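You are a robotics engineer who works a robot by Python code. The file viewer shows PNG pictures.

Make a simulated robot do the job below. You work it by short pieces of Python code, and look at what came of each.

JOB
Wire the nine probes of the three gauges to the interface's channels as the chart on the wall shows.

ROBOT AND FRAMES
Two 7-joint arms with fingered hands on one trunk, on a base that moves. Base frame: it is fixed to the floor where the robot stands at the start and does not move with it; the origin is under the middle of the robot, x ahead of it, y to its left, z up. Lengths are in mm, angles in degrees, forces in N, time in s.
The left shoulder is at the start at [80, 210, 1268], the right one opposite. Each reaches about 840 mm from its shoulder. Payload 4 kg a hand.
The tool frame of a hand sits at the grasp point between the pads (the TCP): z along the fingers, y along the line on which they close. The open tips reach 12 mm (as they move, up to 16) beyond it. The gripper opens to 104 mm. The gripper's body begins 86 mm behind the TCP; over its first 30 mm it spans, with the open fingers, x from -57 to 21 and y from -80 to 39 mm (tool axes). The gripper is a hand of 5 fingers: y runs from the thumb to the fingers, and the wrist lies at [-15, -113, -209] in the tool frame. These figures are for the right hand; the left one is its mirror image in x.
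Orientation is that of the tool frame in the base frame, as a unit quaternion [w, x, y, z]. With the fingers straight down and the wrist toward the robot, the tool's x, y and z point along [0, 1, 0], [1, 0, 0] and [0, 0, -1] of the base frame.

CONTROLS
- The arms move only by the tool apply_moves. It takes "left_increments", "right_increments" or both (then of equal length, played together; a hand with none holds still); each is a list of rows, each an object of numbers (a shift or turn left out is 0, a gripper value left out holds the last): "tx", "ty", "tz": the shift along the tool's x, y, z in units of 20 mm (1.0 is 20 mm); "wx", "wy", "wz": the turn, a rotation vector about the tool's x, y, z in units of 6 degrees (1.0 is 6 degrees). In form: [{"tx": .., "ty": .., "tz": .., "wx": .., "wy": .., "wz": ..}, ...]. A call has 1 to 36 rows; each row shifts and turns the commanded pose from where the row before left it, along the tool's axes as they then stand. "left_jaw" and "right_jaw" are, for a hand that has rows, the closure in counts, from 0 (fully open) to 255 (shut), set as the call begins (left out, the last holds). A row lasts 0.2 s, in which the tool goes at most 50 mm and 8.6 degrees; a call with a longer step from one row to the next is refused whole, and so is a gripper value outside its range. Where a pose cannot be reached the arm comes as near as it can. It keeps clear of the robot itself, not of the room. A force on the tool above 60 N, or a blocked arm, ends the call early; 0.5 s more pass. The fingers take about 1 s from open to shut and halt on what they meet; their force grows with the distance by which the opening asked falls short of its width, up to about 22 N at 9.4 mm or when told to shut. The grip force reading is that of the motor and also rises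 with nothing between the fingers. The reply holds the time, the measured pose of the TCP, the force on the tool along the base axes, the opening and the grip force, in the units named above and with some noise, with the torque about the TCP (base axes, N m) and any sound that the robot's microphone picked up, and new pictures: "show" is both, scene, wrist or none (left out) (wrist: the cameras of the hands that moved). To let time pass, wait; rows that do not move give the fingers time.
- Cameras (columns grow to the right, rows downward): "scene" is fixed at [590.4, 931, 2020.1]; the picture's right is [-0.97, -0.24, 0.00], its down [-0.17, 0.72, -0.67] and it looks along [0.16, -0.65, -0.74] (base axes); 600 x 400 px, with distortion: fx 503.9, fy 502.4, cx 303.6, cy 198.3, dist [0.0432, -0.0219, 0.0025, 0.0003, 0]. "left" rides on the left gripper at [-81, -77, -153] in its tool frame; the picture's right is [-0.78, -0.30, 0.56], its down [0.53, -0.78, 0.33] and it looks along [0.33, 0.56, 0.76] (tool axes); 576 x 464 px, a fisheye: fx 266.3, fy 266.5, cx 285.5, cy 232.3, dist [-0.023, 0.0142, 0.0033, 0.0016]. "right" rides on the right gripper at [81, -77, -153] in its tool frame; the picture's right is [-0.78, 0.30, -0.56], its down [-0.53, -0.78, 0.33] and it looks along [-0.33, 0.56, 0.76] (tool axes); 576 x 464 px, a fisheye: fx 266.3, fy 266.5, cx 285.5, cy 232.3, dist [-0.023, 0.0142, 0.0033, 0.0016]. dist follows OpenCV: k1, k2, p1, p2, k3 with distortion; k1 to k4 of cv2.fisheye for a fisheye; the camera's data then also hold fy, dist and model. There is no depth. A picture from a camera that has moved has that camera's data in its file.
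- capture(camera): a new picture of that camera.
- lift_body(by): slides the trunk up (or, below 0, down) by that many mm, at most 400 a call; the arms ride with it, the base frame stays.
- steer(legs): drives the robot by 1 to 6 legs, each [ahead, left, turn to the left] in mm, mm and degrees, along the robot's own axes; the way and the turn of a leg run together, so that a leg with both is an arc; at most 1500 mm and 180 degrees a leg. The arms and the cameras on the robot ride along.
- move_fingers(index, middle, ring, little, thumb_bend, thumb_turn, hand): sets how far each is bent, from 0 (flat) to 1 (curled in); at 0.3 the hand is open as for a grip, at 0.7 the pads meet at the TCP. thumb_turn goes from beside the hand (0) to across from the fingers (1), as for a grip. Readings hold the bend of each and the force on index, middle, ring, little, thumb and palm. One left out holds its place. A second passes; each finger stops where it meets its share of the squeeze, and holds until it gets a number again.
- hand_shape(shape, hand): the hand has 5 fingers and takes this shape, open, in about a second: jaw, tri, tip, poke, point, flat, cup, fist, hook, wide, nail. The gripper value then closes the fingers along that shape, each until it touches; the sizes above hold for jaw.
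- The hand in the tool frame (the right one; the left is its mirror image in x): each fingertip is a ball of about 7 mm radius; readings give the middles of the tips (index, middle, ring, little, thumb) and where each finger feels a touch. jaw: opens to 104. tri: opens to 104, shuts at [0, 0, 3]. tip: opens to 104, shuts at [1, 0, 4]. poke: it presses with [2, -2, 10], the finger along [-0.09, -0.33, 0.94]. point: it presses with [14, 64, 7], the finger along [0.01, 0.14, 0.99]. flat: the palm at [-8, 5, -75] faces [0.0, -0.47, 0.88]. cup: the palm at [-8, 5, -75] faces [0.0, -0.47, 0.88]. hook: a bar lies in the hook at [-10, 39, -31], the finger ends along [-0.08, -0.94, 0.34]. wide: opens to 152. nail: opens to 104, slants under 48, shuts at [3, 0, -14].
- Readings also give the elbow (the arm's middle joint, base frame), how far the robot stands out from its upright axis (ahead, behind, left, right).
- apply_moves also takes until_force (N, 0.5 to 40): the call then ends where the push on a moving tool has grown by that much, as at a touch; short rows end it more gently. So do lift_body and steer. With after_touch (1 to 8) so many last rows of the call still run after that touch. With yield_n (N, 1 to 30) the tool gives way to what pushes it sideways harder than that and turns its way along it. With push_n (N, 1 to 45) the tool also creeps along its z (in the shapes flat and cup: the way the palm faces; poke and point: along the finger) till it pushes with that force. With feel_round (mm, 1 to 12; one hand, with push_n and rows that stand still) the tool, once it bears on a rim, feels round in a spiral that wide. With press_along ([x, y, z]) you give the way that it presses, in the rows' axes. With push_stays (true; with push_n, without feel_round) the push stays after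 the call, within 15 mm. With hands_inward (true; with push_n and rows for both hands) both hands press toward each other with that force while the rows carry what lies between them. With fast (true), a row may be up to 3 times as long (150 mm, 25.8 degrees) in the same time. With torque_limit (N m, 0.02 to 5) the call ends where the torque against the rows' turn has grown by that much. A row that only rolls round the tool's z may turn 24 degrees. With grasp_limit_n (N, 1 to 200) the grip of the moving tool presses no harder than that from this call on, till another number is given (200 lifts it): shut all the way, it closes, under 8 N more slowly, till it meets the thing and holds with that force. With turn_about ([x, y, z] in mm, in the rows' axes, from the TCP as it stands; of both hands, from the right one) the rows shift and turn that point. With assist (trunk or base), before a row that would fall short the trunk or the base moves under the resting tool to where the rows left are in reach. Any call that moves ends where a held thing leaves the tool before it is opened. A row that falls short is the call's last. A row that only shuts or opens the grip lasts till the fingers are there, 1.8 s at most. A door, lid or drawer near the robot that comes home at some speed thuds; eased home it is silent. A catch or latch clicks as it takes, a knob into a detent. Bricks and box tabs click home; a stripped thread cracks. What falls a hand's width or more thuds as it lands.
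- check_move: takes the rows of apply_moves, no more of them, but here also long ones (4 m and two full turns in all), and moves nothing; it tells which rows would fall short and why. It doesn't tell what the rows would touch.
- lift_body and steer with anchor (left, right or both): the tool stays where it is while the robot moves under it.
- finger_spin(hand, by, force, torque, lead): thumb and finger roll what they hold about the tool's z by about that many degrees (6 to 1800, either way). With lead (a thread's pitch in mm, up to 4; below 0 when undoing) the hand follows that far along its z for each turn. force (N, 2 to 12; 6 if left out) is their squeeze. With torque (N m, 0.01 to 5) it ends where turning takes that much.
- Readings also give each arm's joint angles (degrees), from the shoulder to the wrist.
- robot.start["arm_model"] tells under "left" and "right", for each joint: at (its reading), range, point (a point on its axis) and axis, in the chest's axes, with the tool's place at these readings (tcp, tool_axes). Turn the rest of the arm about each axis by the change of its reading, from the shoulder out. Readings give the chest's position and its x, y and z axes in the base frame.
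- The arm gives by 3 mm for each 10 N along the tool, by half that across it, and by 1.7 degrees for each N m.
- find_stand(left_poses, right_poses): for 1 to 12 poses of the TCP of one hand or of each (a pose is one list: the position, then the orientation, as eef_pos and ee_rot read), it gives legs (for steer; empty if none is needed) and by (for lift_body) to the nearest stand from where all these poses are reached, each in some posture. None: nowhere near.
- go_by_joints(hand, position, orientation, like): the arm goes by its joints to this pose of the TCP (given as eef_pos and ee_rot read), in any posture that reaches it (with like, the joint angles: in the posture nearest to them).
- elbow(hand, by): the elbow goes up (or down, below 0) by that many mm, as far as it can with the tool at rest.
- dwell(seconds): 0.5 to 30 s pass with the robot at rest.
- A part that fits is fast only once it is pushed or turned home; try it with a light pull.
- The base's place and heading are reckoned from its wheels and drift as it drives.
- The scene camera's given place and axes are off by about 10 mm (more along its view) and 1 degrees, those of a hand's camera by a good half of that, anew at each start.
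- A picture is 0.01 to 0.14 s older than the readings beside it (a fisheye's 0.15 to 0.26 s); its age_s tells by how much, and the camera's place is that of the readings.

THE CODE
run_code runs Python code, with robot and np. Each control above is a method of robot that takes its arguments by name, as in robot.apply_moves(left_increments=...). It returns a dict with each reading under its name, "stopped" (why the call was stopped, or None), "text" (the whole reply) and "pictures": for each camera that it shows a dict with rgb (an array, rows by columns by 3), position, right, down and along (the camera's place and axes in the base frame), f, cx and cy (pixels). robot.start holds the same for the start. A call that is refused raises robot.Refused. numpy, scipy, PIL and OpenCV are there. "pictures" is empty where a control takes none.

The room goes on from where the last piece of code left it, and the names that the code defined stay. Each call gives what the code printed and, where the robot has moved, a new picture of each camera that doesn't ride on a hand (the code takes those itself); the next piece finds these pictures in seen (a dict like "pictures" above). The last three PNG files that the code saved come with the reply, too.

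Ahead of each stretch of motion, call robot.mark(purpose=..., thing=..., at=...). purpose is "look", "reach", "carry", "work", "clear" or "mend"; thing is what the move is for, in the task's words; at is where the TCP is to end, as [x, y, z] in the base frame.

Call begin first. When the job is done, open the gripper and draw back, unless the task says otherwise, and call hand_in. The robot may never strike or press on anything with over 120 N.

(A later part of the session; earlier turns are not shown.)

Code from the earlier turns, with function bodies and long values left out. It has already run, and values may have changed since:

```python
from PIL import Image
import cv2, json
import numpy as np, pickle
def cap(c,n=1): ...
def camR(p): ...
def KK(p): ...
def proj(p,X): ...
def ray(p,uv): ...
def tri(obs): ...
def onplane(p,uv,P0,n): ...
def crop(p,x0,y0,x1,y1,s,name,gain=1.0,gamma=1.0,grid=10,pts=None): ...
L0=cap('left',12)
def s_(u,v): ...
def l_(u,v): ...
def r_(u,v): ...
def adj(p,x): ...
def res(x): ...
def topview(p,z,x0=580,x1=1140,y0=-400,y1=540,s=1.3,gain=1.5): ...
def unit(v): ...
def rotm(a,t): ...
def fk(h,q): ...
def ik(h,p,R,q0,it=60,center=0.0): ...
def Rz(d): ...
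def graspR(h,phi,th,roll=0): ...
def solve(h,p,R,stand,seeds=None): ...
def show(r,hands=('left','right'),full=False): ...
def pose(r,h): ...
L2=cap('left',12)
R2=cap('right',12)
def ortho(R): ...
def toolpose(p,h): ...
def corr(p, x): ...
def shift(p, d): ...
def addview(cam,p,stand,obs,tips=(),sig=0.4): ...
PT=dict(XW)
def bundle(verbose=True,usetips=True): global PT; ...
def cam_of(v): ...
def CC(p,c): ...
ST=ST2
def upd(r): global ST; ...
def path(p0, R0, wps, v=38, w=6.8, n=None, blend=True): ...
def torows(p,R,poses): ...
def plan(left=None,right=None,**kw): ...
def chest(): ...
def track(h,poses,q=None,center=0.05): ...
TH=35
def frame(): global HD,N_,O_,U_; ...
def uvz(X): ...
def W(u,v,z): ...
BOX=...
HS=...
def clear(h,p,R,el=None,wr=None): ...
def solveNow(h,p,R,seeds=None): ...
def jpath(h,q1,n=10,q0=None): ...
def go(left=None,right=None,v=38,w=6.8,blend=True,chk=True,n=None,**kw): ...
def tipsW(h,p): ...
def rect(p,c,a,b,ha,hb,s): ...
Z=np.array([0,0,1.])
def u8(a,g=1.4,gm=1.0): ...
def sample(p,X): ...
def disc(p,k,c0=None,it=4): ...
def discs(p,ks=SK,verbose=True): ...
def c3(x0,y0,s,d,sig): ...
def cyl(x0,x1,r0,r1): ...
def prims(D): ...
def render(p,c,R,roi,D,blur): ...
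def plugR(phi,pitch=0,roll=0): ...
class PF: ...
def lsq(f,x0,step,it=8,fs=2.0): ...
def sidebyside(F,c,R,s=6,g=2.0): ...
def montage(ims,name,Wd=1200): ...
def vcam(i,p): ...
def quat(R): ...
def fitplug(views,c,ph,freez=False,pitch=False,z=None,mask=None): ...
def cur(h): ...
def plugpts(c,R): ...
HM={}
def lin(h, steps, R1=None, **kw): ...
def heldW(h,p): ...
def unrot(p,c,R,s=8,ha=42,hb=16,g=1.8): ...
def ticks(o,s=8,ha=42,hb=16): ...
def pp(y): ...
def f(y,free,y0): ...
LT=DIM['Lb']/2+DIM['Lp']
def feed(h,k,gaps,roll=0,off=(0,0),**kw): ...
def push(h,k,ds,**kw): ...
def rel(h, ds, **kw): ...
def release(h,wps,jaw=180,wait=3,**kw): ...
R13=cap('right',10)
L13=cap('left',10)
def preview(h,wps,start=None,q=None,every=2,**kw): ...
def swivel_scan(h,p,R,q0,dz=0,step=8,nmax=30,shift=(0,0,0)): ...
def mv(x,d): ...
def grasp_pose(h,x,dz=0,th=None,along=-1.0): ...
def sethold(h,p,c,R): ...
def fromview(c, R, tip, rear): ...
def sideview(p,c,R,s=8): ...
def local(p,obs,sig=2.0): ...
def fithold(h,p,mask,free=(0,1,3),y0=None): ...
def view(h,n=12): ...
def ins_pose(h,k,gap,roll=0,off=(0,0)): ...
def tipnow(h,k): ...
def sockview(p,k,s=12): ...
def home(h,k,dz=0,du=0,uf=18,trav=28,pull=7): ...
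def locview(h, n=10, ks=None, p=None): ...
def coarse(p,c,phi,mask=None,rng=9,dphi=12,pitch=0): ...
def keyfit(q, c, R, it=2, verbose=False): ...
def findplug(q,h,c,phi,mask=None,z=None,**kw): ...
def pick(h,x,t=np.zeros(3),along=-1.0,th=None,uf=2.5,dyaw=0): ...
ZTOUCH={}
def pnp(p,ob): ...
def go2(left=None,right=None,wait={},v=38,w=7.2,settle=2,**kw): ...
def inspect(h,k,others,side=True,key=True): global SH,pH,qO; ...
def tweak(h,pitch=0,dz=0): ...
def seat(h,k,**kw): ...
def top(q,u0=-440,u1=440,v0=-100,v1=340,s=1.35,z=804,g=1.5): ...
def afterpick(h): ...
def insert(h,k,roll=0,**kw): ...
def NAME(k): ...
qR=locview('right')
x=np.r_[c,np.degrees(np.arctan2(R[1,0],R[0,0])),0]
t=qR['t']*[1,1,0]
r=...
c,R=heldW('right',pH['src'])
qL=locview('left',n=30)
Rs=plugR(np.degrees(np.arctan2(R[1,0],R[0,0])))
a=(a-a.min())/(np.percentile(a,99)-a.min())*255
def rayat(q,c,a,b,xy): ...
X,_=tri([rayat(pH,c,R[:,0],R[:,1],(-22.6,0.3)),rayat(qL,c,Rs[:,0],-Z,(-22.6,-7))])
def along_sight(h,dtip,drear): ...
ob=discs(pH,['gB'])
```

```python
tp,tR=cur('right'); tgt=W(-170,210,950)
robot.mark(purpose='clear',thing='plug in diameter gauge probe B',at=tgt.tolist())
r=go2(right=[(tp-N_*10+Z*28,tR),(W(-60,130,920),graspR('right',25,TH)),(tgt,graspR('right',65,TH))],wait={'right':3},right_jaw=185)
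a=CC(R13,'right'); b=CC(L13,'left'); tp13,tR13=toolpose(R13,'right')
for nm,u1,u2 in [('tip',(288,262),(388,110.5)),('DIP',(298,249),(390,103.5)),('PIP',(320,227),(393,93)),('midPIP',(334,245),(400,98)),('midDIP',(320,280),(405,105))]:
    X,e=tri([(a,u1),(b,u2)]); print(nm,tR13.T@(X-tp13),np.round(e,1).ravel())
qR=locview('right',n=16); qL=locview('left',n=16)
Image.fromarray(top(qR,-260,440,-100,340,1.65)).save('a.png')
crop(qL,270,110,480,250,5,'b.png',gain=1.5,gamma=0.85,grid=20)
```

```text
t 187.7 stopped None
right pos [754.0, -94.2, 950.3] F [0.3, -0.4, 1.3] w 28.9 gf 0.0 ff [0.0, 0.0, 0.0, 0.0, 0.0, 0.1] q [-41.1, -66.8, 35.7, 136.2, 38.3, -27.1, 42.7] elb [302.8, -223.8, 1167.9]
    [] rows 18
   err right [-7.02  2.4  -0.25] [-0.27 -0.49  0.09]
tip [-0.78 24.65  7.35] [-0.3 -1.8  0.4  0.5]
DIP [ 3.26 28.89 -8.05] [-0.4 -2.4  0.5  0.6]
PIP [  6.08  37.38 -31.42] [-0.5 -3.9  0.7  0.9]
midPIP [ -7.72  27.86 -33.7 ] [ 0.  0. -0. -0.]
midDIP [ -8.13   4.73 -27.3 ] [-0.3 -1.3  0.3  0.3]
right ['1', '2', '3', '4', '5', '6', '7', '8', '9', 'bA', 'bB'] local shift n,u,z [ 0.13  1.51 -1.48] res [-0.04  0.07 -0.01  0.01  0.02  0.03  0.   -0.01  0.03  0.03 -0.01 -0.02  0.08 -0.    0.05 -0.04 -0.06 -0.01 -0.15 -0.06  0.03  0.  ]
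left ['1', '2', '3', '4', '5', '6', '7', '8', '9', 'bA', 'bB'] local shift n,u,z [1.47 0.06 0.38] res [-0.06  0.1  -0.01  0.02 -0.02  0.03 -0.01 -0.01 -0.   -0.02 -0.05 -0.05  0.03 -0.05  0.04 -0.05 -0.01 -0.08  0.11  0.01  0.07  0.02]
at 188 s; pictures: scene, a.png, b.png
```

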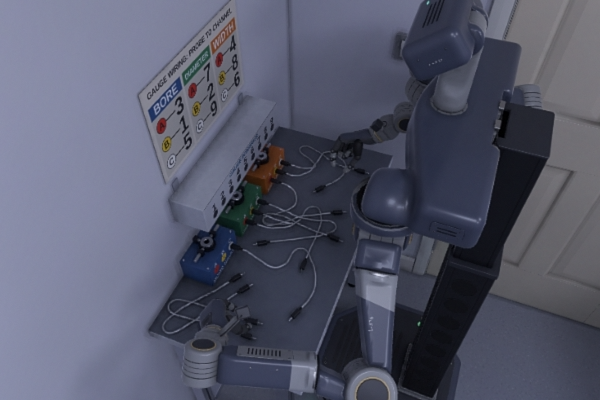

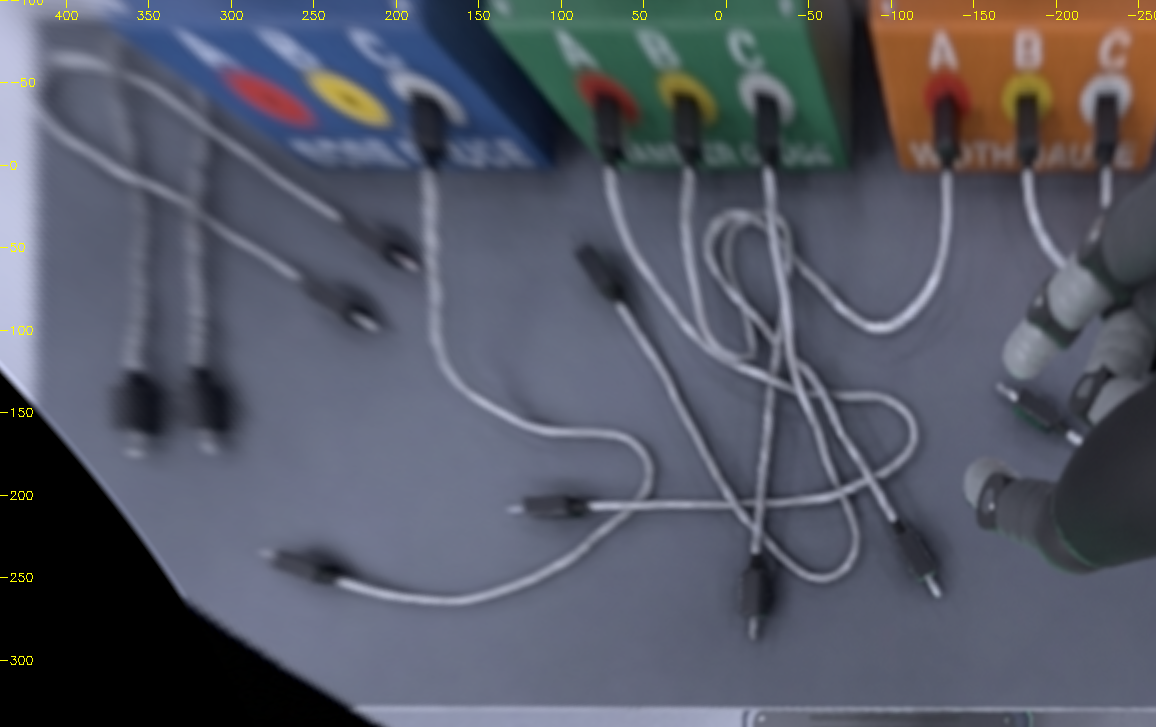

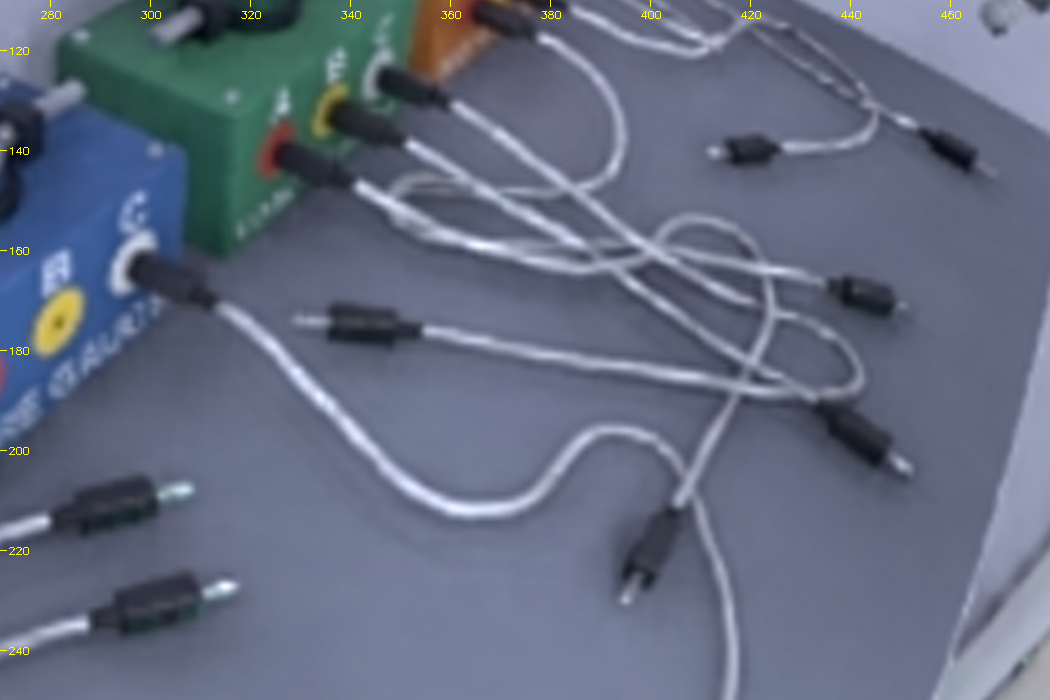

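```python
Sn=CC(cap('scene',30),'scene'); L2c=vcam(3,L2); L0c=vcam(1,L0); R2c=vcam(4,R2)
def sharp(q): q=dict(q); a=q['rgb'].astype(np.float32); q['rgb']=a+1.0*(a-cv2.GaussianBlur(a,(0,0),1.0)); return q
montage([top(sharp(q),270,440,-100,50,3.5,z=805,g=1.2) for q in (L2c,Sn,R2c,locview('right',n=30))],'a.png')
```

```text
right ['1', '2', '3', '4', '5', '6', '7', '8', '9', 'bA', 'bB'] local shift n,u,z [ 0.13  1.51 -1.48] res [-0.04  0.07 -0.01  0.02  0.02  0.03  0.   -0.01  0.03  0.03 -0.01 -0.02  0.08 -0.    0.05 -0.05 -0.06 -0.01 -0.14 -0.06  0.03  0.  ]
at 188 s; pictures: a.png
```

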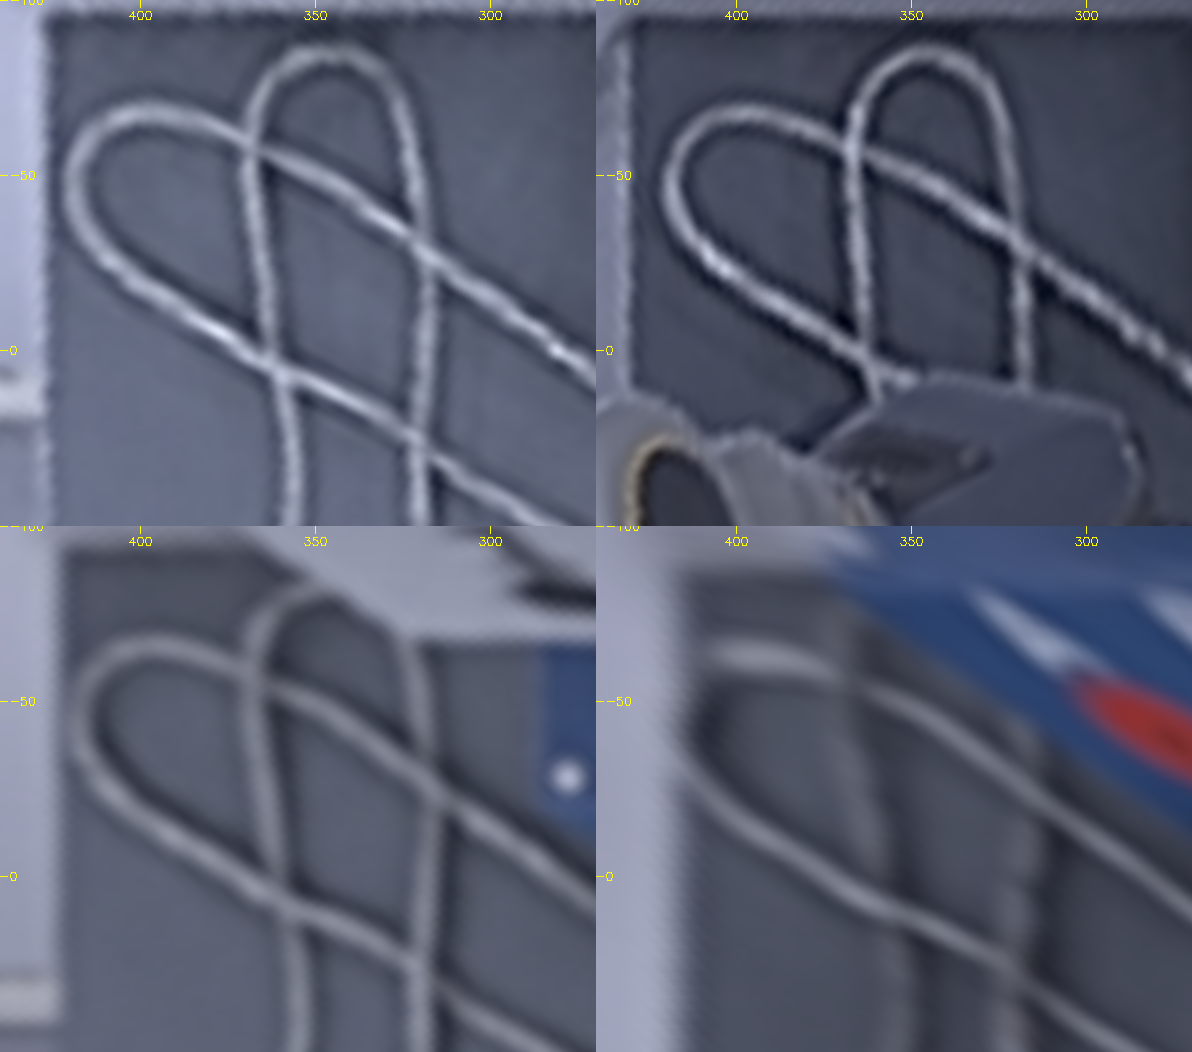

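```python
xL1a,im1=findplug(qL,'left',PT['L1a'],-130); xL1b,im2=findplug(qL,'left',PT['L1b'],-135); xL2a,im3=findplug(qL,'left',PT['L2a'],180)
montage([im1,im2,im3],'a.png')
BOX['gauges']=([-255,-100,790],[255,0,873]); BOX['dials']=([-240,-100,790],[240,-28,908])
HS[:4]=[(0,18,4,8),(6,31,-33,9),(5,30,-80,13),(-10,26,-36,9)]
x=xL1a.copy(); x[3]+=10; gp,gR=grasp_pose('left',x,th=3,along=1); print(clear('left',gp+Z*8,gR))
def jmin(h,q0,q1):
    C,Rc=chest(); out=[]; X=[]
    for t in np.linspace(0,1,13):
        x_,R,P_,A=fk(h,q0+(q1-q0)*t); P_=P_@Rc.T+C; x_=Rc@x_+C; out.append(clear(h,x_,Rc@R,P_[3],P_[5])); X.append(x_)
    return min(out[:-1]),np.linalg.norm(np.diff(X,axis=0),axis=1).sum().round(),np.min(np.array(X)[:,2]).round()
q0=np.array(ST['left_joint angles']); print(q0)
pre=gp+Z*110-N_*45
for mar,q_,el,wr in swivel_scan('left',pre,gR,[30,10,-30,110,40,-70,0],nmax=12,step=12)[::2]: print(round(mar),q_.round(),uvz(el)[0].round(),jmin('left',q0,q_))
```

```text
span front-rear 38.5
plug [ 966.92  262.01  806.   -131.33] [208.61  48.69 806.  ]
  span front-rear 39.0
plug [ 933.39  290.37  806.   -130.34] [232.67  85.43 806.  ]
  span front-rear 38.0
plug [882.32 377.29 806.   179.01] [312.73 146.7  806.  ]
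(8, 'gauges', 4)
[-80.8 -55.8 101.2  85.4 104.  -94.2 -35.1]
26 [  81.   51. -105.  117.   42.  -60.   17.] [ 477.  407. 1086.] ((0, 'iface', 7), np.float64(892.0), np.float64(865.0))
21 [ 86.  36. -99. 117.  38. -70.   4.] [ 420.  431. 1029.] ((13, 'iface', 6), np.float64(820.0), np.float64(853.0))
18 [ 89.  21. -92. 117.  32. -78.  -9.] [348. 442. 989.] ((14, 'table', 5), np.float64(776.0), np.float64(843.0))
21 [ 86.   9. -81. 117.  26. -85. -20.] [282. 442. 972.] ((2, 'table', 5), np.float64(761.0), np.float64(830.0))
28 [ 72.   4. -64. 117.  24. -87. -24.] [256. 439. 969.] ((1, 'table', 5), np.float64(726.0), np.float64(825.0))
28 [ 55.   2. -46. 117.  23. -87. -26.] [247. 438. 969.] ((1, 'table', 5), np.float64(678.0), np.float64(820.0))
27 [ 38.   2. -29. 117.  22. -88. -27.] [243. 437. 969.] ((5, 'table', 0), np.float64(627.0), np.float64(820.0))
27 [ 22.   2. -12. 117.  22. -88. -27.] [240. 437. 969.] ((4, 'table', 0), np.float64(573.0), np.float64(820.0))
27 [  5.   2.   5. 117.  22. -88. -28.] [237. 436. 969.] ((7, 'table', 0), np.float64(519.0), np.float64(823.0))
27 [-12.   2.  22. 117.  21. -88. -28.] [234. 436. 969.] ((13, 'table', 0), np.float64(463.0), np.float64(829.0))
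27 [-29.   2.  39. 117.  21. -88. -29.] [230. 435. 969.] ((22, 'table', 0), np.float64(408.0), np.float64(837.0))
26 [-45.   3.  56. 117.  20. -89. -30.] [224. 434. 969.] ((34, 'table', 0), np.float64(355.0), np.float64(849.0))
25 [-61.   6.  74. 117.  18. -90. -32.] [210. 431. 970.] ((48, 'table', 0), np.float64(308.0), np.float64(862.0))
at 188 s; pictures: a.png
```

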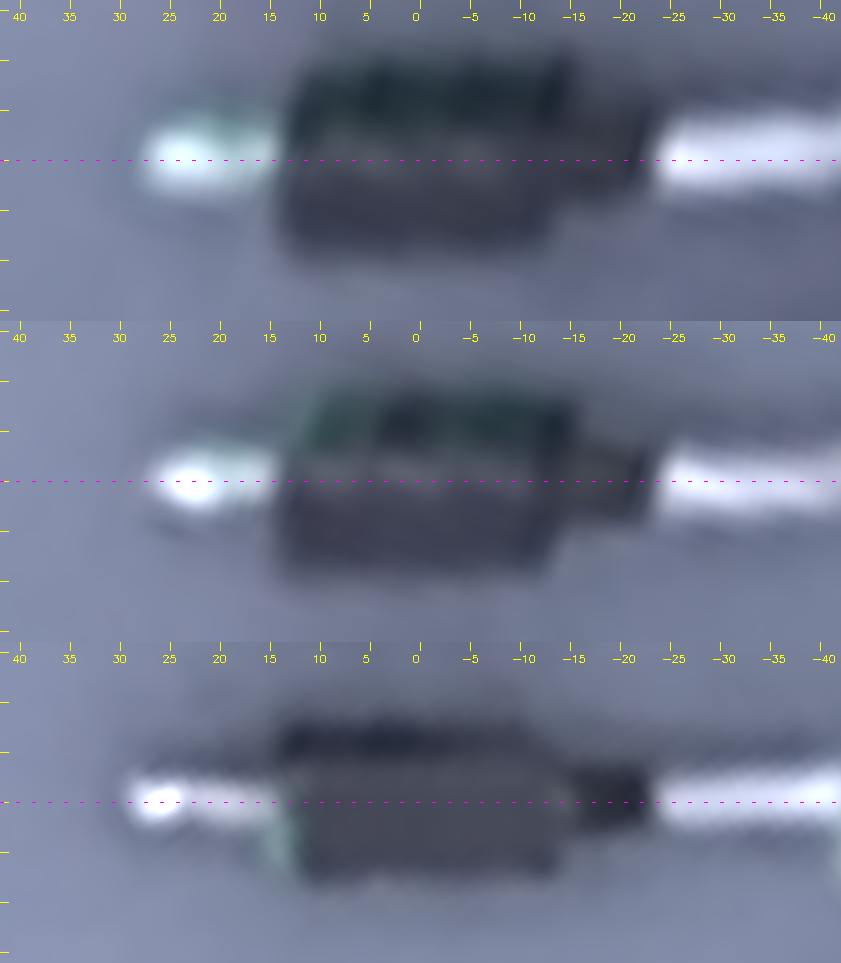

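```python
robot.mark(purpose='reach',thing='plug lying under the bore gauge sockets',at=gp.tolist())
mid=W(240,135,950); Rm=graspR('left',x[3],6)
q=preview('left',[(mid,Rm)],every=3)
r=go2(left=[(mid,Rm)],left_jaw=200,settle=0)
q0=np.array(ST['left_joint angles']); pre=gp+Z*55-N_*14
for mar,q_,el,wr in swivel_scan('left',pre,gR,[30,10,-30,110,40,-70,0],nmax=10,step=12)[::2]: print(round(mar),q_.round(),uvz(el)[0].round(),jmin('left',q0,q_))
```

```text
[376. 169. 978.] [-80. -55. 100.  89. 101. -91. -33.] 0.0 [ 566.  581. 1094.] (166, 'table', 0)
[284. 146. 959.] [-76. -45.  88. 116.  72. -76. -15.] 0.0 [ 553.  548. 1058.] (110, 'iface', 2)
[240. 135. 950.] [-79. -37.  81. 124.  49. -75.  -4.] 0.0 [ 564.  519. 1031.] (88, 'iface', 6)
every row is in reach
t 189.5 stopped None
left pos [885.0, 301.6, 948.4] F [0.0, 0.5, -0.7] w 21.3 gf 0.0 ff [0.0, 0.1, 0.1, 0.0, 0.0, 0.0] q [-79.8, -42.7, 77.8, 124.8, 50.1, -70.5, 0.3] elb [570.1, 544.6, 1053.2]
    [] rows 6
   err left [ 0.28 -1.81 -2.33] [-0.02 -0.01 -0.09]
26 [  81.   37. -101.  104.   37.  -58.    4.] [ 426.  414. 1035.] ((-15, 'iface', 6), np.float64(664.0), np.float64(867.0))
22 [ 85.  23. -93. 104.  32. -66. -10.] [360. 433. 995.] ((-2, 'iface', 6), np.float64(560.0), np.float64(867.0))
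24 [ 83.  10. -82. 104.  27. -72. -21.] [293. 438. 975.] ((18, 'iface', 6), np.float64(481.0), np.float64(863.0))
37 [ 70.   5. -65. 104.  24. -75. -27.] [262. 436. 971.] ((34, 'iface', 6), np.float64(426.0), np.float64(853.0))
39 [ 54.   3. -47. 104.  23. -76. -29.] [251. 435. 970.] ((34, 'table', 0), np.float64(379.0), np.float64(848.0))
39 [ 37.   2. -30. 104.  22. -76. -30.] [246. 435. 970.] ((32, 'table', 0), np.float64(334.0), np.float64(846.0))
39 [ 21.   2. -12. 104.  22. -76. -30.] [242. 434. 970.] ((32, 'table', 0), np.float64(291.0), np.float64(845.0))
39 [  4.   2.   5. 104.  22. -76. -31.] [238. 434. 970.] ((34, 'table', 0), np.float64(250.0), np.float64(847.0))
38 [-13.   2.  22. 104.  21. -77. -32.] [235. 433. 970.] ((38, 'table', 0), np.float64(210.0), np.float64(851.0))
38 [-30.   3.  39. 104.  21. -77. -32.] [230. 432. 970.] ((45, 'gauges', 4), np.float64(174.0), np.float64(857.0))
38 [-46.   4.  57. 104.  20. -77. -34.] [222. 431. 970.] ((43, 'gauges', 4), np.float64(143.0), np.float64(865.0))
at 189 s; pictures: scene
```

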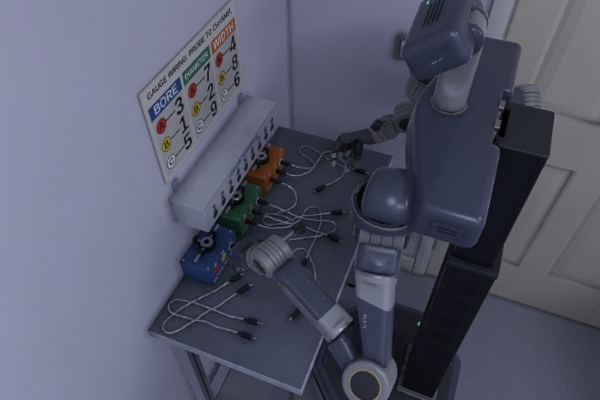

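```python
def ikq(h,p,R,q0): C,Rc=chest(); return ik(h,Rc.T@(p-C),Rc.T@R,q0)
for dz,seed in ((70,[25,2,-15,108,22,-78,-30]),):
    pre=gp+Z*dz-N_*18; best=min(swivel_scan('left',pre,gR,seed,nmax=6,step=8),key=lambda a:abs(a[1][0]-25)); q1=best[1]; print(q1.round())
    C,Rc=chest()
    for t in np.linspace(0,1,7):
        x_,R,P_,A=fk('left',q0+(q1-q0)*t); P_=P_@Rc.T+C; x_=Rc@x_+C; print(uvz(x_)[0].round(),clear('left',x_,Rc@R,P_[3],P_[5]))
```

```text
[ 24.   3. -16. 107.  22. -79. -29.]
[238. 137. 951.] (90, 'iface', 6)
[233. 176. 896.] (83, 'table', 0)
[205. 195. 865.] (50, 'table', 0)
[173. 185. 854.] (40, 'table', 0)
[157. 153. 858.] (45, 'table', 0)
[167. 108. 869.] (57, 'table', 0)
[208.  66. 882.] (28, 'iface', 6)
at 189 s; pictures: none, as the robot has not moved
```

```python
r=upd(robot.elbow(hand='left',by=-85)); show(r,['left'])
q0=np.array(ST['left_joint angles']); pre=gp+Z*45-N_*12
best=min(swivel_scan('left',pre,gR,[40,3,-33,104,22,-76,-30],nmax=6,step=8),key=lambda a:abs(a[1][0]-40)); q1=best[1]; print(q1.round())
C,Rc=chest()
for t in np.linspace(0,1,7):
    x_,R,P_,A=fk('left',q0+(q1-q0)*t); P_=P_@Rc.T+C; x_=Rc@x_+C; print(uvz(x_)[0].round(),clear('left',x_,Rc@R,P_[3],P_[5]))
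```

```text
t 191.0 stopped None
left pos [886.4, 301.1, 948.9] F [-0.3, -1.1, 0.2] w 21.3 gf 0.0 ff [0.0, 0.0, 0.0, 0.0, 0.0, 0.1] q [-63.6, -4.0, 83.2, 124.5, 32.3, -96.3, -29.0] elb [575.7, 356.6, 969.1]
[ 40.   2. -33. 103.  23. -74. -30.]
[237. 136. 949.] (89, 'iface', 6)
[227. 126. 931.] (77, 'iface', 6)
[218. 114. 915.] (63, 'iface', 6)
[210.  99. 901.] (50, 'iface', 6)
[206.  84. 888.] (40, 'iface', 6)
[205.  71. 874.] (37, 'iface', 6)
[208.  60. 857.] (27, 'gauges', 4)
at 191 s; pictures: scene
```

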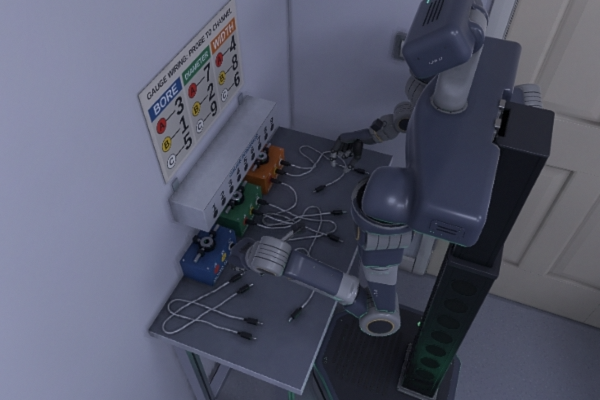

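```python
r=upd(robot.go_by_joints(hand='left',position=pre.tolist(),orientation=quat(gR),like=q1.tolist())); show(r,['left'])
r=go2(left=[(gp+Z*20-N_*3,gR)],v=20)
qL=locview('left'); x,im=findplug(qL,'left',xL1a,-131)
montage([im,crop(qL,100,100,460,420,2.6,None,gain=1.5,gamma=0.85,grid=20),crop(view('right'),0,150,130,300,3,None,gain=1.6)],'a.png',1400)
```

```text
t 194.7 stopped None
left pos [954.2, 261.5, 857.7] F [-0.4, 0.8, 0.6] w 21.3 gf 0.1 ff [0.0, 0.0, 0.0, 0.1, 0.0, 0.1] q [17.8, 1.3, -9.8, 103.7, 21.7, -74.6, -30.9] elb [587.3, 336.2, 969.3]
t 196.3 stopped None
left pos [964.8, 263.5, 832.4] F [0.5, 0.2, 0.0] w 21.3 gf 0.1 ff [0.1, 0.0, 0.0, 0.0, 0.0, 0.1] q [17.8, 1.9, -9.6, 97.9, 22.5, -69.8, -33.1] elb [589.5, 341.7, 969.2]
    [] rows 4
   err left [ 0.59  1.35 -0.88] [0.04 0.11 0.09]
left ['1', 'bB'] local shift n,u,z [ 0.31 -1.56  1.52] res [-0.12  0.2   0.27 -4.15]
  span front-rear 38.0
plug [ 967.23  266.54  806.   -130.36] [213.14  48.93 806.  ]
at 196 s; pictures: scene, a.png
```

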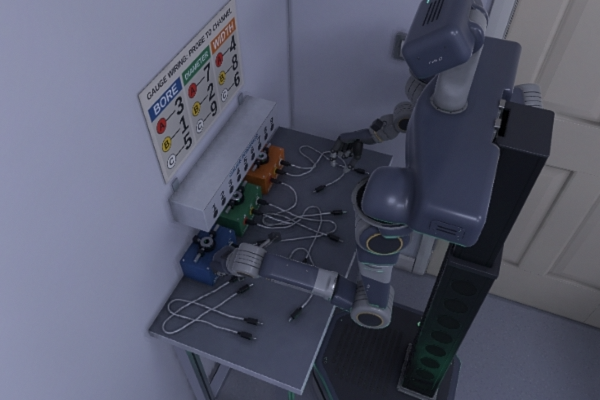

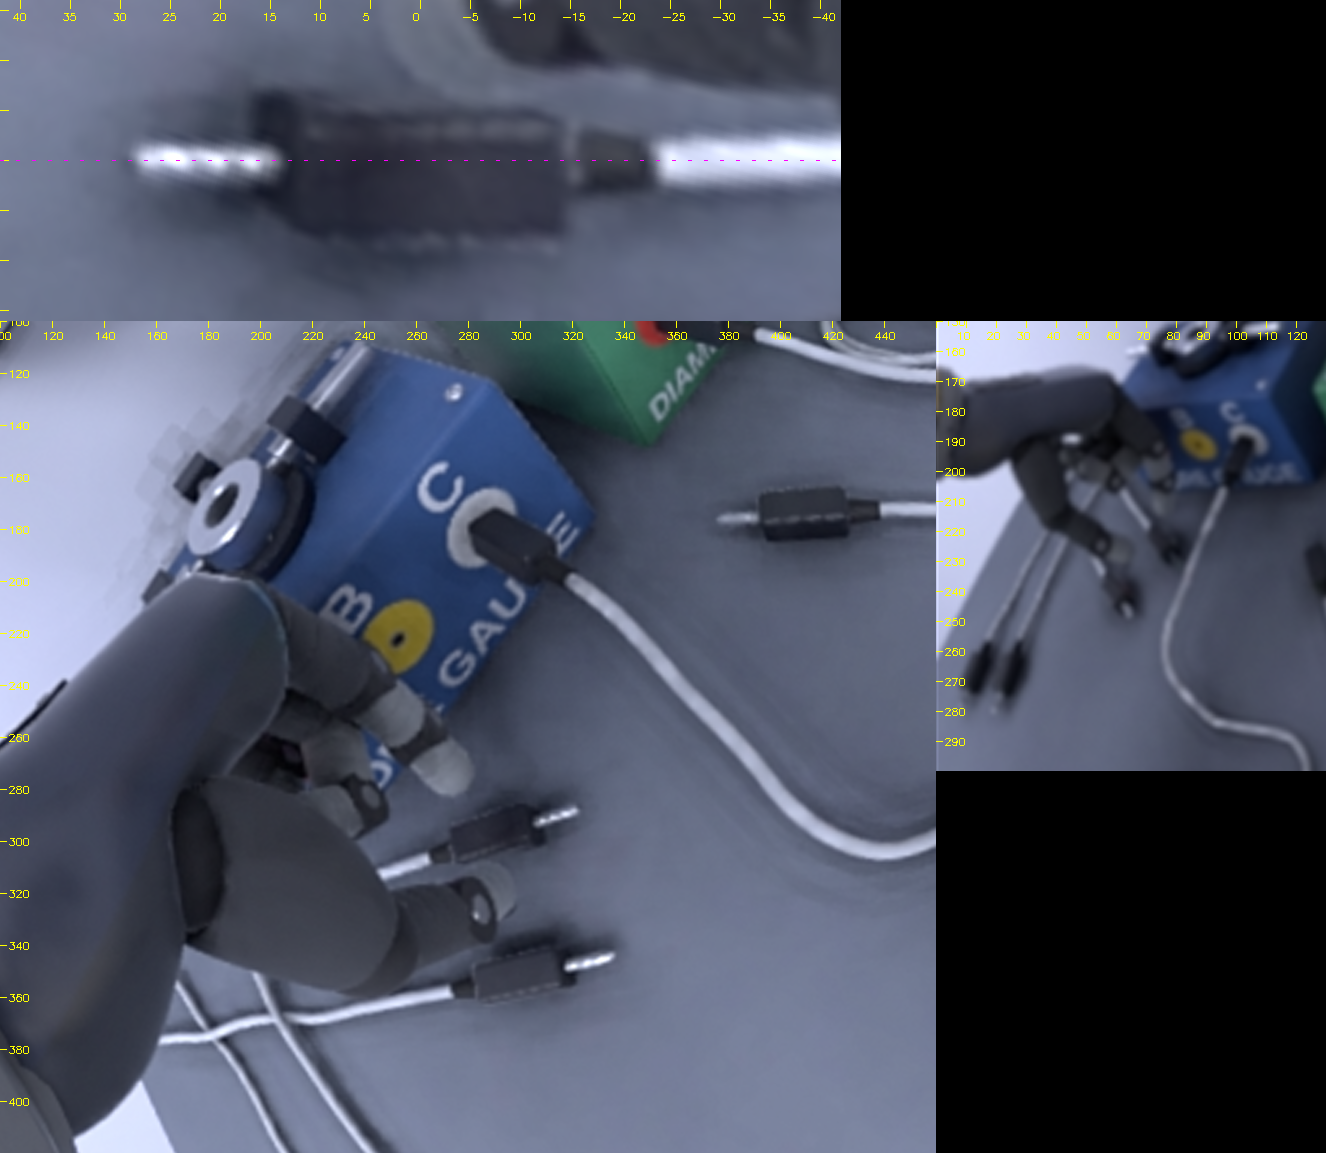

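```python
p=view('left'); x,im=findplug(p,'left',xL1a,-131)
r=pick('left',x,along=0.5,th=3,dyaw=8)
p=view('left'); crop(p,130,240,350,420,4,'a.png',gain=1.6,gamma=0.85,grid=20)
tp,tR=cur('left'); ZL=ZTOUCH['left']
Rlay=Rz(-38)@tR; lay=W(398,100,ZL+0.5)
wps=[(tp+Z*20-N_*8,tR),(W(300,105,858),Rz(-18)@tR),(lay+Z*25-U_*8,Rlay),(lay+Z*4,Rlay)]
q=preview('left',wps,every=2,v=30)
```

```text
span front-rear 38.5
plug [ 968.39  265.21  806.   -130.36] [211.96  47.62 806.  ]
t 198.8 stopped stopped in row 10 (left hand): the force on the tool changed by as much as was asked; the commanded pose now lies on the row's line, as far along as the tool got
left pos [969.8, 264.7, 811.6] F [0.9, 1.0, 1.6] w 21.2 gf 0.1 ff [0.3, 0.0, 0.1, 0.1, 0.9, 0.1] q [18.1, 2.0, -9.2, 93.9, 24.3, -66.6, -36.7] elb [592.4, 341.9, 970.2]
   tcp [968.22 265.   811.8 ] last aim [968.92 265.1  807.37]
   touch height over aim -0.5695275795368389
t 200.6 stopped None
left pos [970.4, 263.5, 812.8] F [0.5, -0.6, 1.1] w 5.1 gf 21.8 ff [21.8, 0.0, 0.0, 0.0, 20.8, 0.0] q [18.0, 2.2, -9.2, 93.7, 24.3, -66.5, -36.6] elb [592.4, 341.9, 970.2]
   touch [[-0.9, 6.2, 3.9], None, None, None, [-0.8, -7.0, 3.1]] tcp [969.14 263.61 812.7 ]
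[210.  51. 826.] [ 18.   2.  -9.  96.  24. -69. -35.] 0.0 [588. 340. 969.] (11, 'gauges', 4)
[234.  78. 849.] [ 22.   2.  -5. 101.  30. -80. -47.] 0.0 [586. 338. 969.] (36, 'gauges', 4)
[294. 104. 858.] [ 30.   6.   1.  99.  36. -94. -66.] 0.0 [607. 342. 969.] (46, 'table', 0)
[354. 103. 851.] [  37.   16.    2.   86.   38. -104.  -84.] 0.0 [654. 371. 977.] (40, 'table', 0)
[394. 100. 830.] [  44.   24.   -2.   72.   37. -106.  -97.] 0.0 [680. 400. 988.] (18, 'table', 0)
[398. 100. 816.] [  45.   24.   -3.   69.   38. -104.  -99.] 0.0 [679. 403. 988.] (4, 'table', 0)
every row is in reach
at 201 s; pictures: scene, a.png
```

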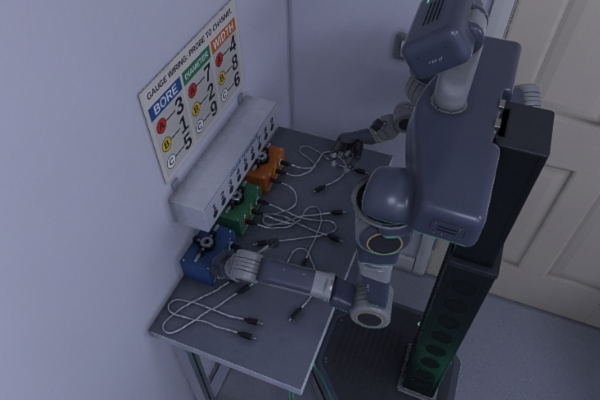

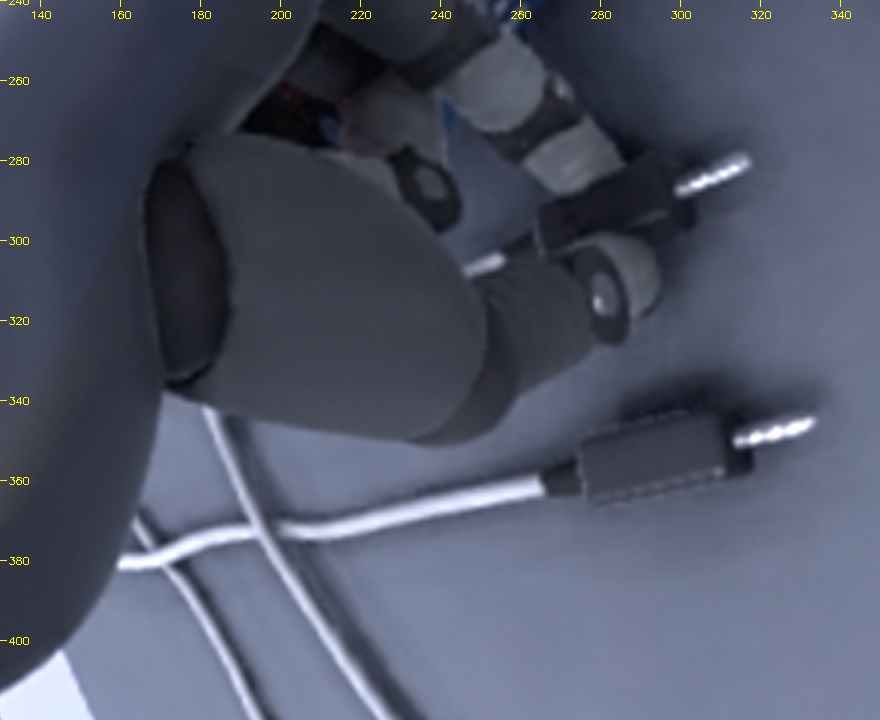

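```python
robot.mark(purpose='carry',thing='free plug, out from under the bore gauge sockets',at=lay.tolist())
r=go2(left=wps,v=30,settle=0)
r=rel('left',[(0,0,-1.2)]*6,until_force=2)
x=xL1b.copy(); gp,gR=grasp_pose('left',x); tp,tR=cur('left')
wps=[(tp+Z*30,tR),(W(300,115,875),graspR('left',-142,22)),(gp+Z*45,gR),(gp+Z*22,gR)]
q=preview('left',wps,every=3); print(clear('left',gp+Z*6,gR))
p=view('left'); crop(p,0,100,400,464,2.4,'a.png',gain=1.6,gamma=0.85,grid=20)
```

```text
t 203.1 stopped None
left pos [940.7, 459.0, 815.6] F [-0.6, -0.8, -0.5] w 5.1 gf 22.3 ff [20.8, 0.1, 0.1, 0.1, 20.8, 0.0] q [40.8, 24.5, 3.6, 68.5, 34.6, -105.2, -100.3] elb [688.3, 398.5, 989.0]
    [] rows 10
   err left [ 2.56  3.47 -0.02] [-0.18  0.16 -0.11]
t 204.5 stopped stopped in row 5 (left hand): the force on the tool changed by as much as was asked; the commanded pose now lies on the row's line, as far along as the tool got
left pos [941.5, 458.1, 812.2] F [0.1, 0.2, 0.9] w 5.1 gf 22.5 ff [21.3, 0.0, 0.1, 0.0, 21.3, 0.0] q [40.8, 24.2, 3.6, 68.2, 34.5, -104.5, -100.6] elb [686.3, 395.1, 986.9]
   F n,u,z [0.07 0.21 0.9 ] tcp [401.03  98.9  812.93] ["stopped in row 5 (left hand): the force on the tool changed by as much as was asked; the commanded pose now lies on the row's line, as far along as the tool got"]
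[401.  99. 831.] [  42.   25.    2.   70.   36. -107.  -98.] 0.0 [688. 400. 991.] (19, 'table', 0)
[354. 110. 869.] [  41.   22.   -1.   79.   41. -112.  -75.] 0.0 [676. 392. 986.] (57, 'table', 0)
[266. 102. 872.] [  36.   17.   -5.   83.   48. -105.  -50.] 0.0 [655. 371. 977.] (60, 'gauges', 4)
[235.  83. 833.] [ 34.  16.  -8.  74.  51. -95. -45.] 0.0 [652. 369. 977.] (22, 'table', 0)
every row is in reach
(6, 'table', 0)
at 205 s; pictures: scene, a.png
```

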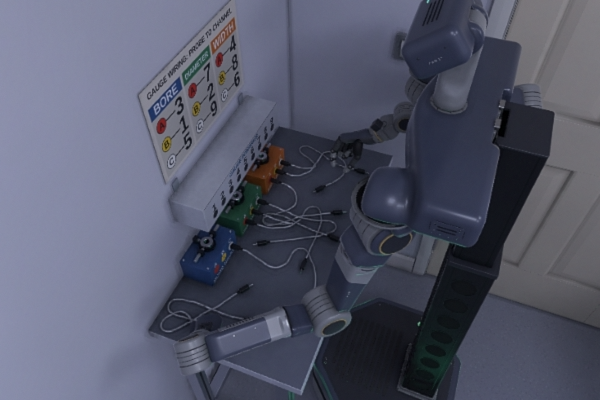

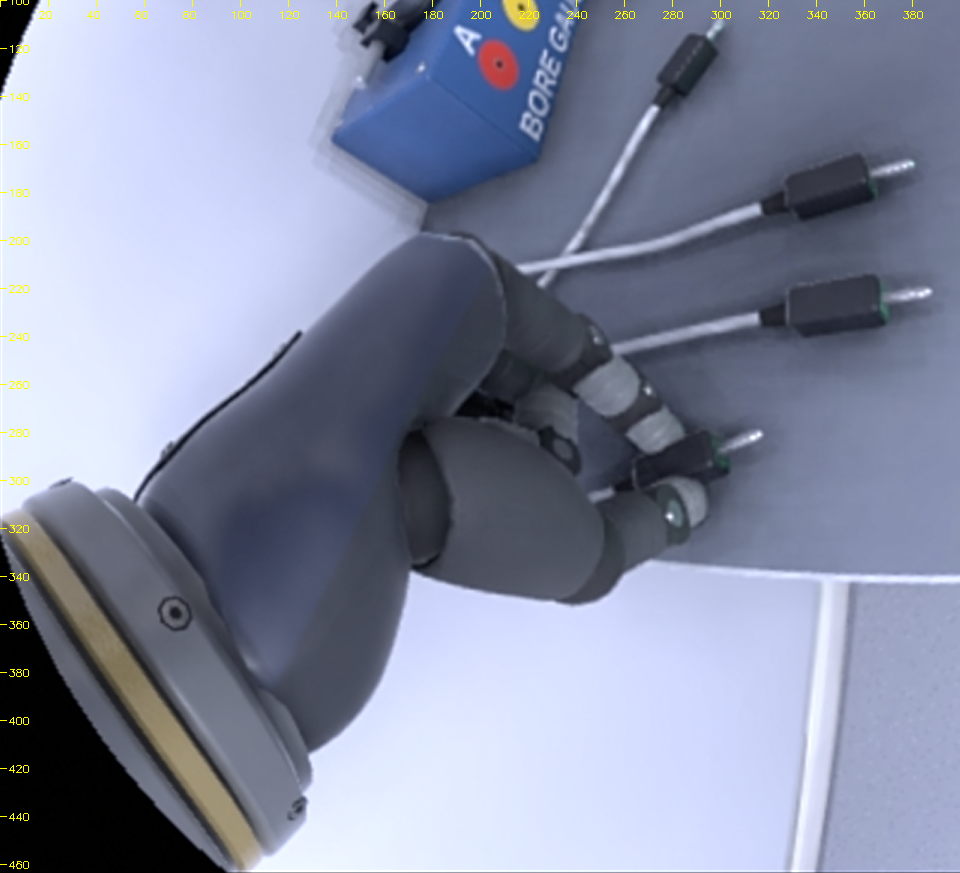

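```python
robot.mark(purpose='reach',thing='first plug of the lead for bore probe B',at=gp.tolist())
r=go2(left=wps,wait={'left':4},left_jaw=190,v=32)
p=view('left'); x,im=findplug(p,'left',x,x[3],HM['left'])
Sn=CC(cap('scene',6),'scene')
montage([im,crop(p,100,100,460,420,2,None,gain=1.5,gamma=0.85,grid=20),crop(Sn,140,250,280,370,4,None,gain=1.5)],'a.png',1400)
```

```text
t 208.7 stopped None
left pos [936.3, 290.4, 832.1] F [0.0, 0.5, 0.0] w 27.9 gf 0.0 ff [0.0, 0.1, 0.0, 0.0, 0.1, 0.1] q [22.2, 15.1, 7.5, 75.0, 46.8, -97.2, -47.1] elb [655.2, 351.5, 975.7]
    [] rows 16
   err left [-0.07 -2.36 -0.91] [ 0.02 -0.05 -0.1 ]
  span front-rear 38.5
plug [ 933.9   290.17  806.   -129.82] [232.54  84.89 806.  ]
at 209 s; pictures: scene, a.png
```

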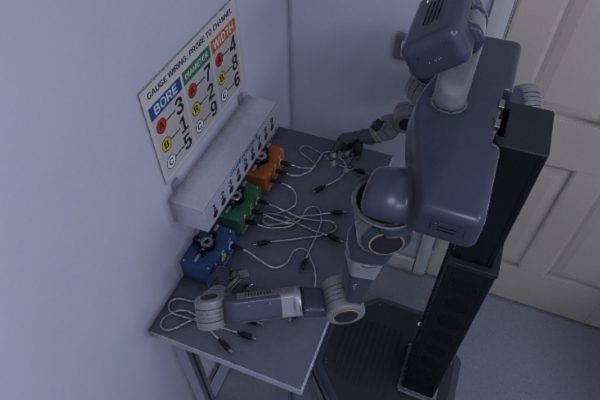

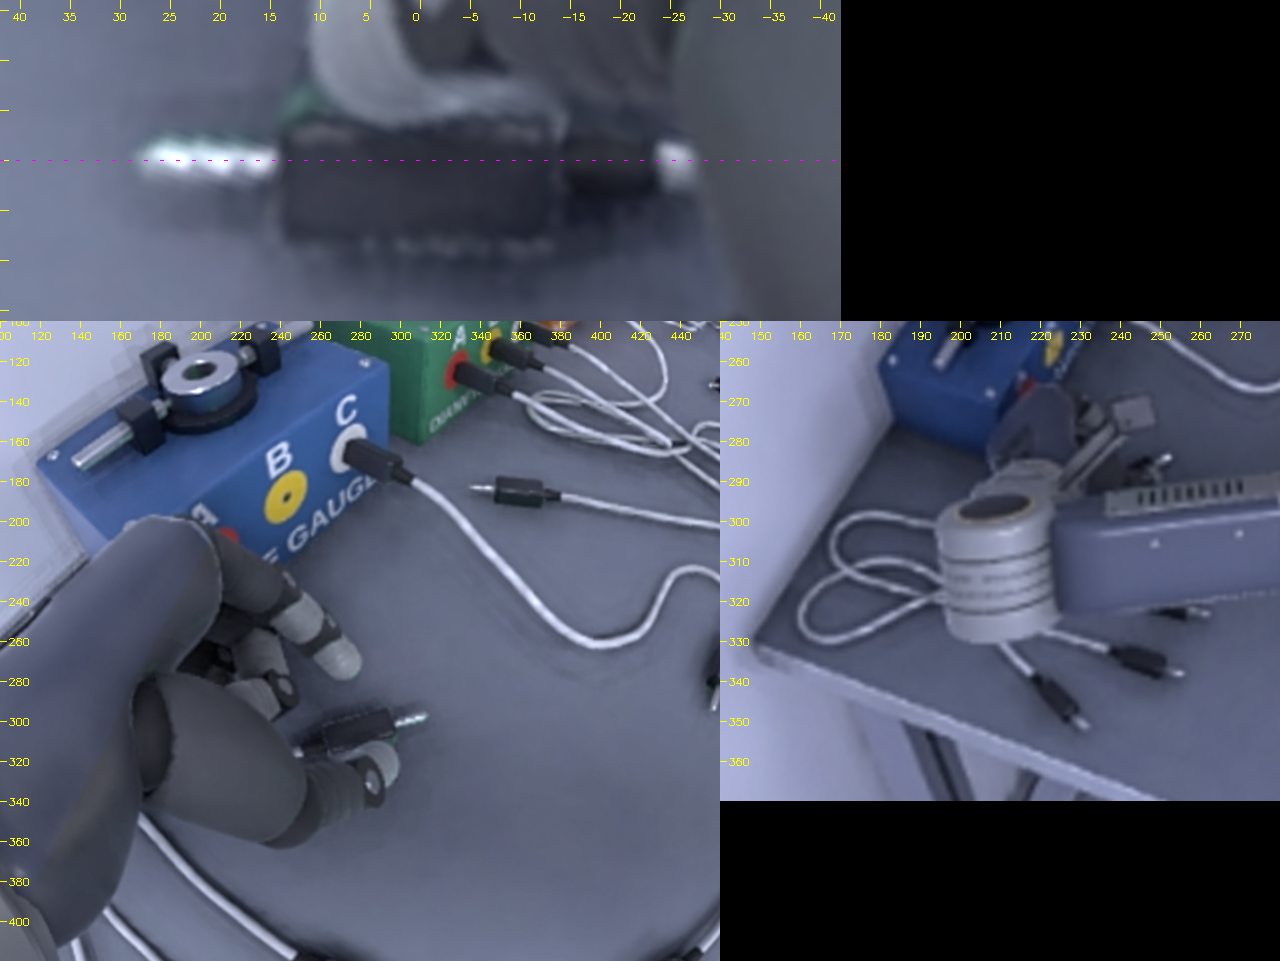

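```python
r=pick('left',x)
if r:
    im2=afterpick('left'); SH=np.zeros(3); tp,tR=cur('left'); ip,iR=ins_pose('left','bB',14,roll=5)
    wps=[(tp+Z*22-N_*6,tR),(W(188,118,868),graspR('left',-75,TH)),(ip-N_*16+Z*8,iR),(ip,iR)]
    q=preview('left',wps,every=5,v=28)
    robot.mark(purpose='carry',thing='plug to bore gauge probe B',at=ins_pose('left','bB',-13.7,5)[0].tolist())
    r=go2(left=wps,v=28)
    inspect('left','bB',['bB','bA'])
    crop(pH,0,0,480,464,2,'c.png',gain=1.4,gamma=0.8,grid=20)
```

```text
t 210.9 stopped stopped in row 8 (left hand): the force on the tool changed by as much as was asked; the commanded pose now lies on the row's line, as far along as the tool got
left pos [936.9, 294.7, 811.4] F [0.9, -0.1, 2.4] w 27.9 gf 0.0 ff [1.6, 0.0, 0.0, 0.0, 0.0, 0.0] q [22.7, 15.0, 7.7, 71.4, 46.4, -94.9, -50.0] elb [654.0, 351.6, 973.8]
   tcp [936.42 295.39 812.43] last aim [936.54 292.57 806.44]
   touch height over aim 0.9890052063043413
t 213.0 stopped None
left pos [936.6, 294.3, 811.4] F [-0.2, 0.2, 0.1] w 7.3 gf 9.8 ff [9.5, 0.1, 0.0, 0.1, 10.1, 0.0] q [22.7, 14.9, 7.7, 71.5, 46.4, -94.9, -49.9] elb [654.0, 351.6, 973.8]
   touch [[-1.5, 5.1, 3.6], None, None, None, [-1.1, -7.7, 4.3]] tcp [936.68 294.03 812.96]
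hold [ 1.07 -0.46  7.21] [-0.82 -0.03  0.57]
[237.  86. 827.] [ 24.  15.   7.  74.  47. -97. -48.] 0.0 [654. 352. 976.] (16, 'table', 0)
[212. 110. 861.] [ 22.  -7.   6. 103.  47. -78. -22.] 0.0 [541. 321. 976.] (50, 'table', 0)
[186. 117. 868.] [ 23. -28. -11. 117.  18. -45.  19.] 0.0 [ 444.  299. 1015.] (57, 'table', 0)
[183.  99. 865.] [ 53. -40. -45. 113. -40. -38.  71.] 0.0 [ 445.  203. 1049.] (53, 'table', 0)
[181.  56. 855.] [ 78. -37. -77.  95. -75. -60. 117.] 0.0 [ 516.  170. 1034.] (42, 'table', 0)
[181.  44. 848.] [ 81. -35. -80.  92. -74. -61. 118.] 0.0 [ 529.  174. 1027.] (35, 'gauges', 0)
every row is in reach
t 218.5 stopped None
left pos [967.1, 233.5, 848.2] F [-0.3, 1.1, 0.0] w 8.2 gf 10.0 ff [9.0, 0.0, 0.1, 0.1, 8.9, 0.0] q [78.6, -17.4, -96.0, 92.1, -59.6, -78.1, 125.2] elb [551.6, 263.8, 982.3]
    [] rows 23
   err left [-1.69 -1.08  0.19] [ 0.18  0.33 -0.06]
['bB', 'bA'] local shift n,u,z [-0.37  0.41 -0.75] res [ 0.1   0.01 -0.09 -0.01]
hold change [ 0.97 -0.53  0.    3.57  0.    0.  ]
  span front-rear 38.2
   key-vs-model [ 0.24 -0.62  0.  ] 3.3
hold [ 0.29 -1.03  7.76] [-0.82  0.03  0.57]
tip [-0.56 14.29  0.65]
right ['2', '3', '4', '5', '6', '7', '8', '9', 'bA', 'bB'] local shift n,u,z [ 0.61  1.38 -0.71] res [-0.01  0.11 -0.01  0.11 -0.04  0.03 -0.02  0.05 -0.07 -0.03 -0.   -0.04  0.06 -0.08  0.01 -0.12  0.03 -0.03  0.42  0.  ]
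at 218 s; pictures: scene, a.png, c.png
```

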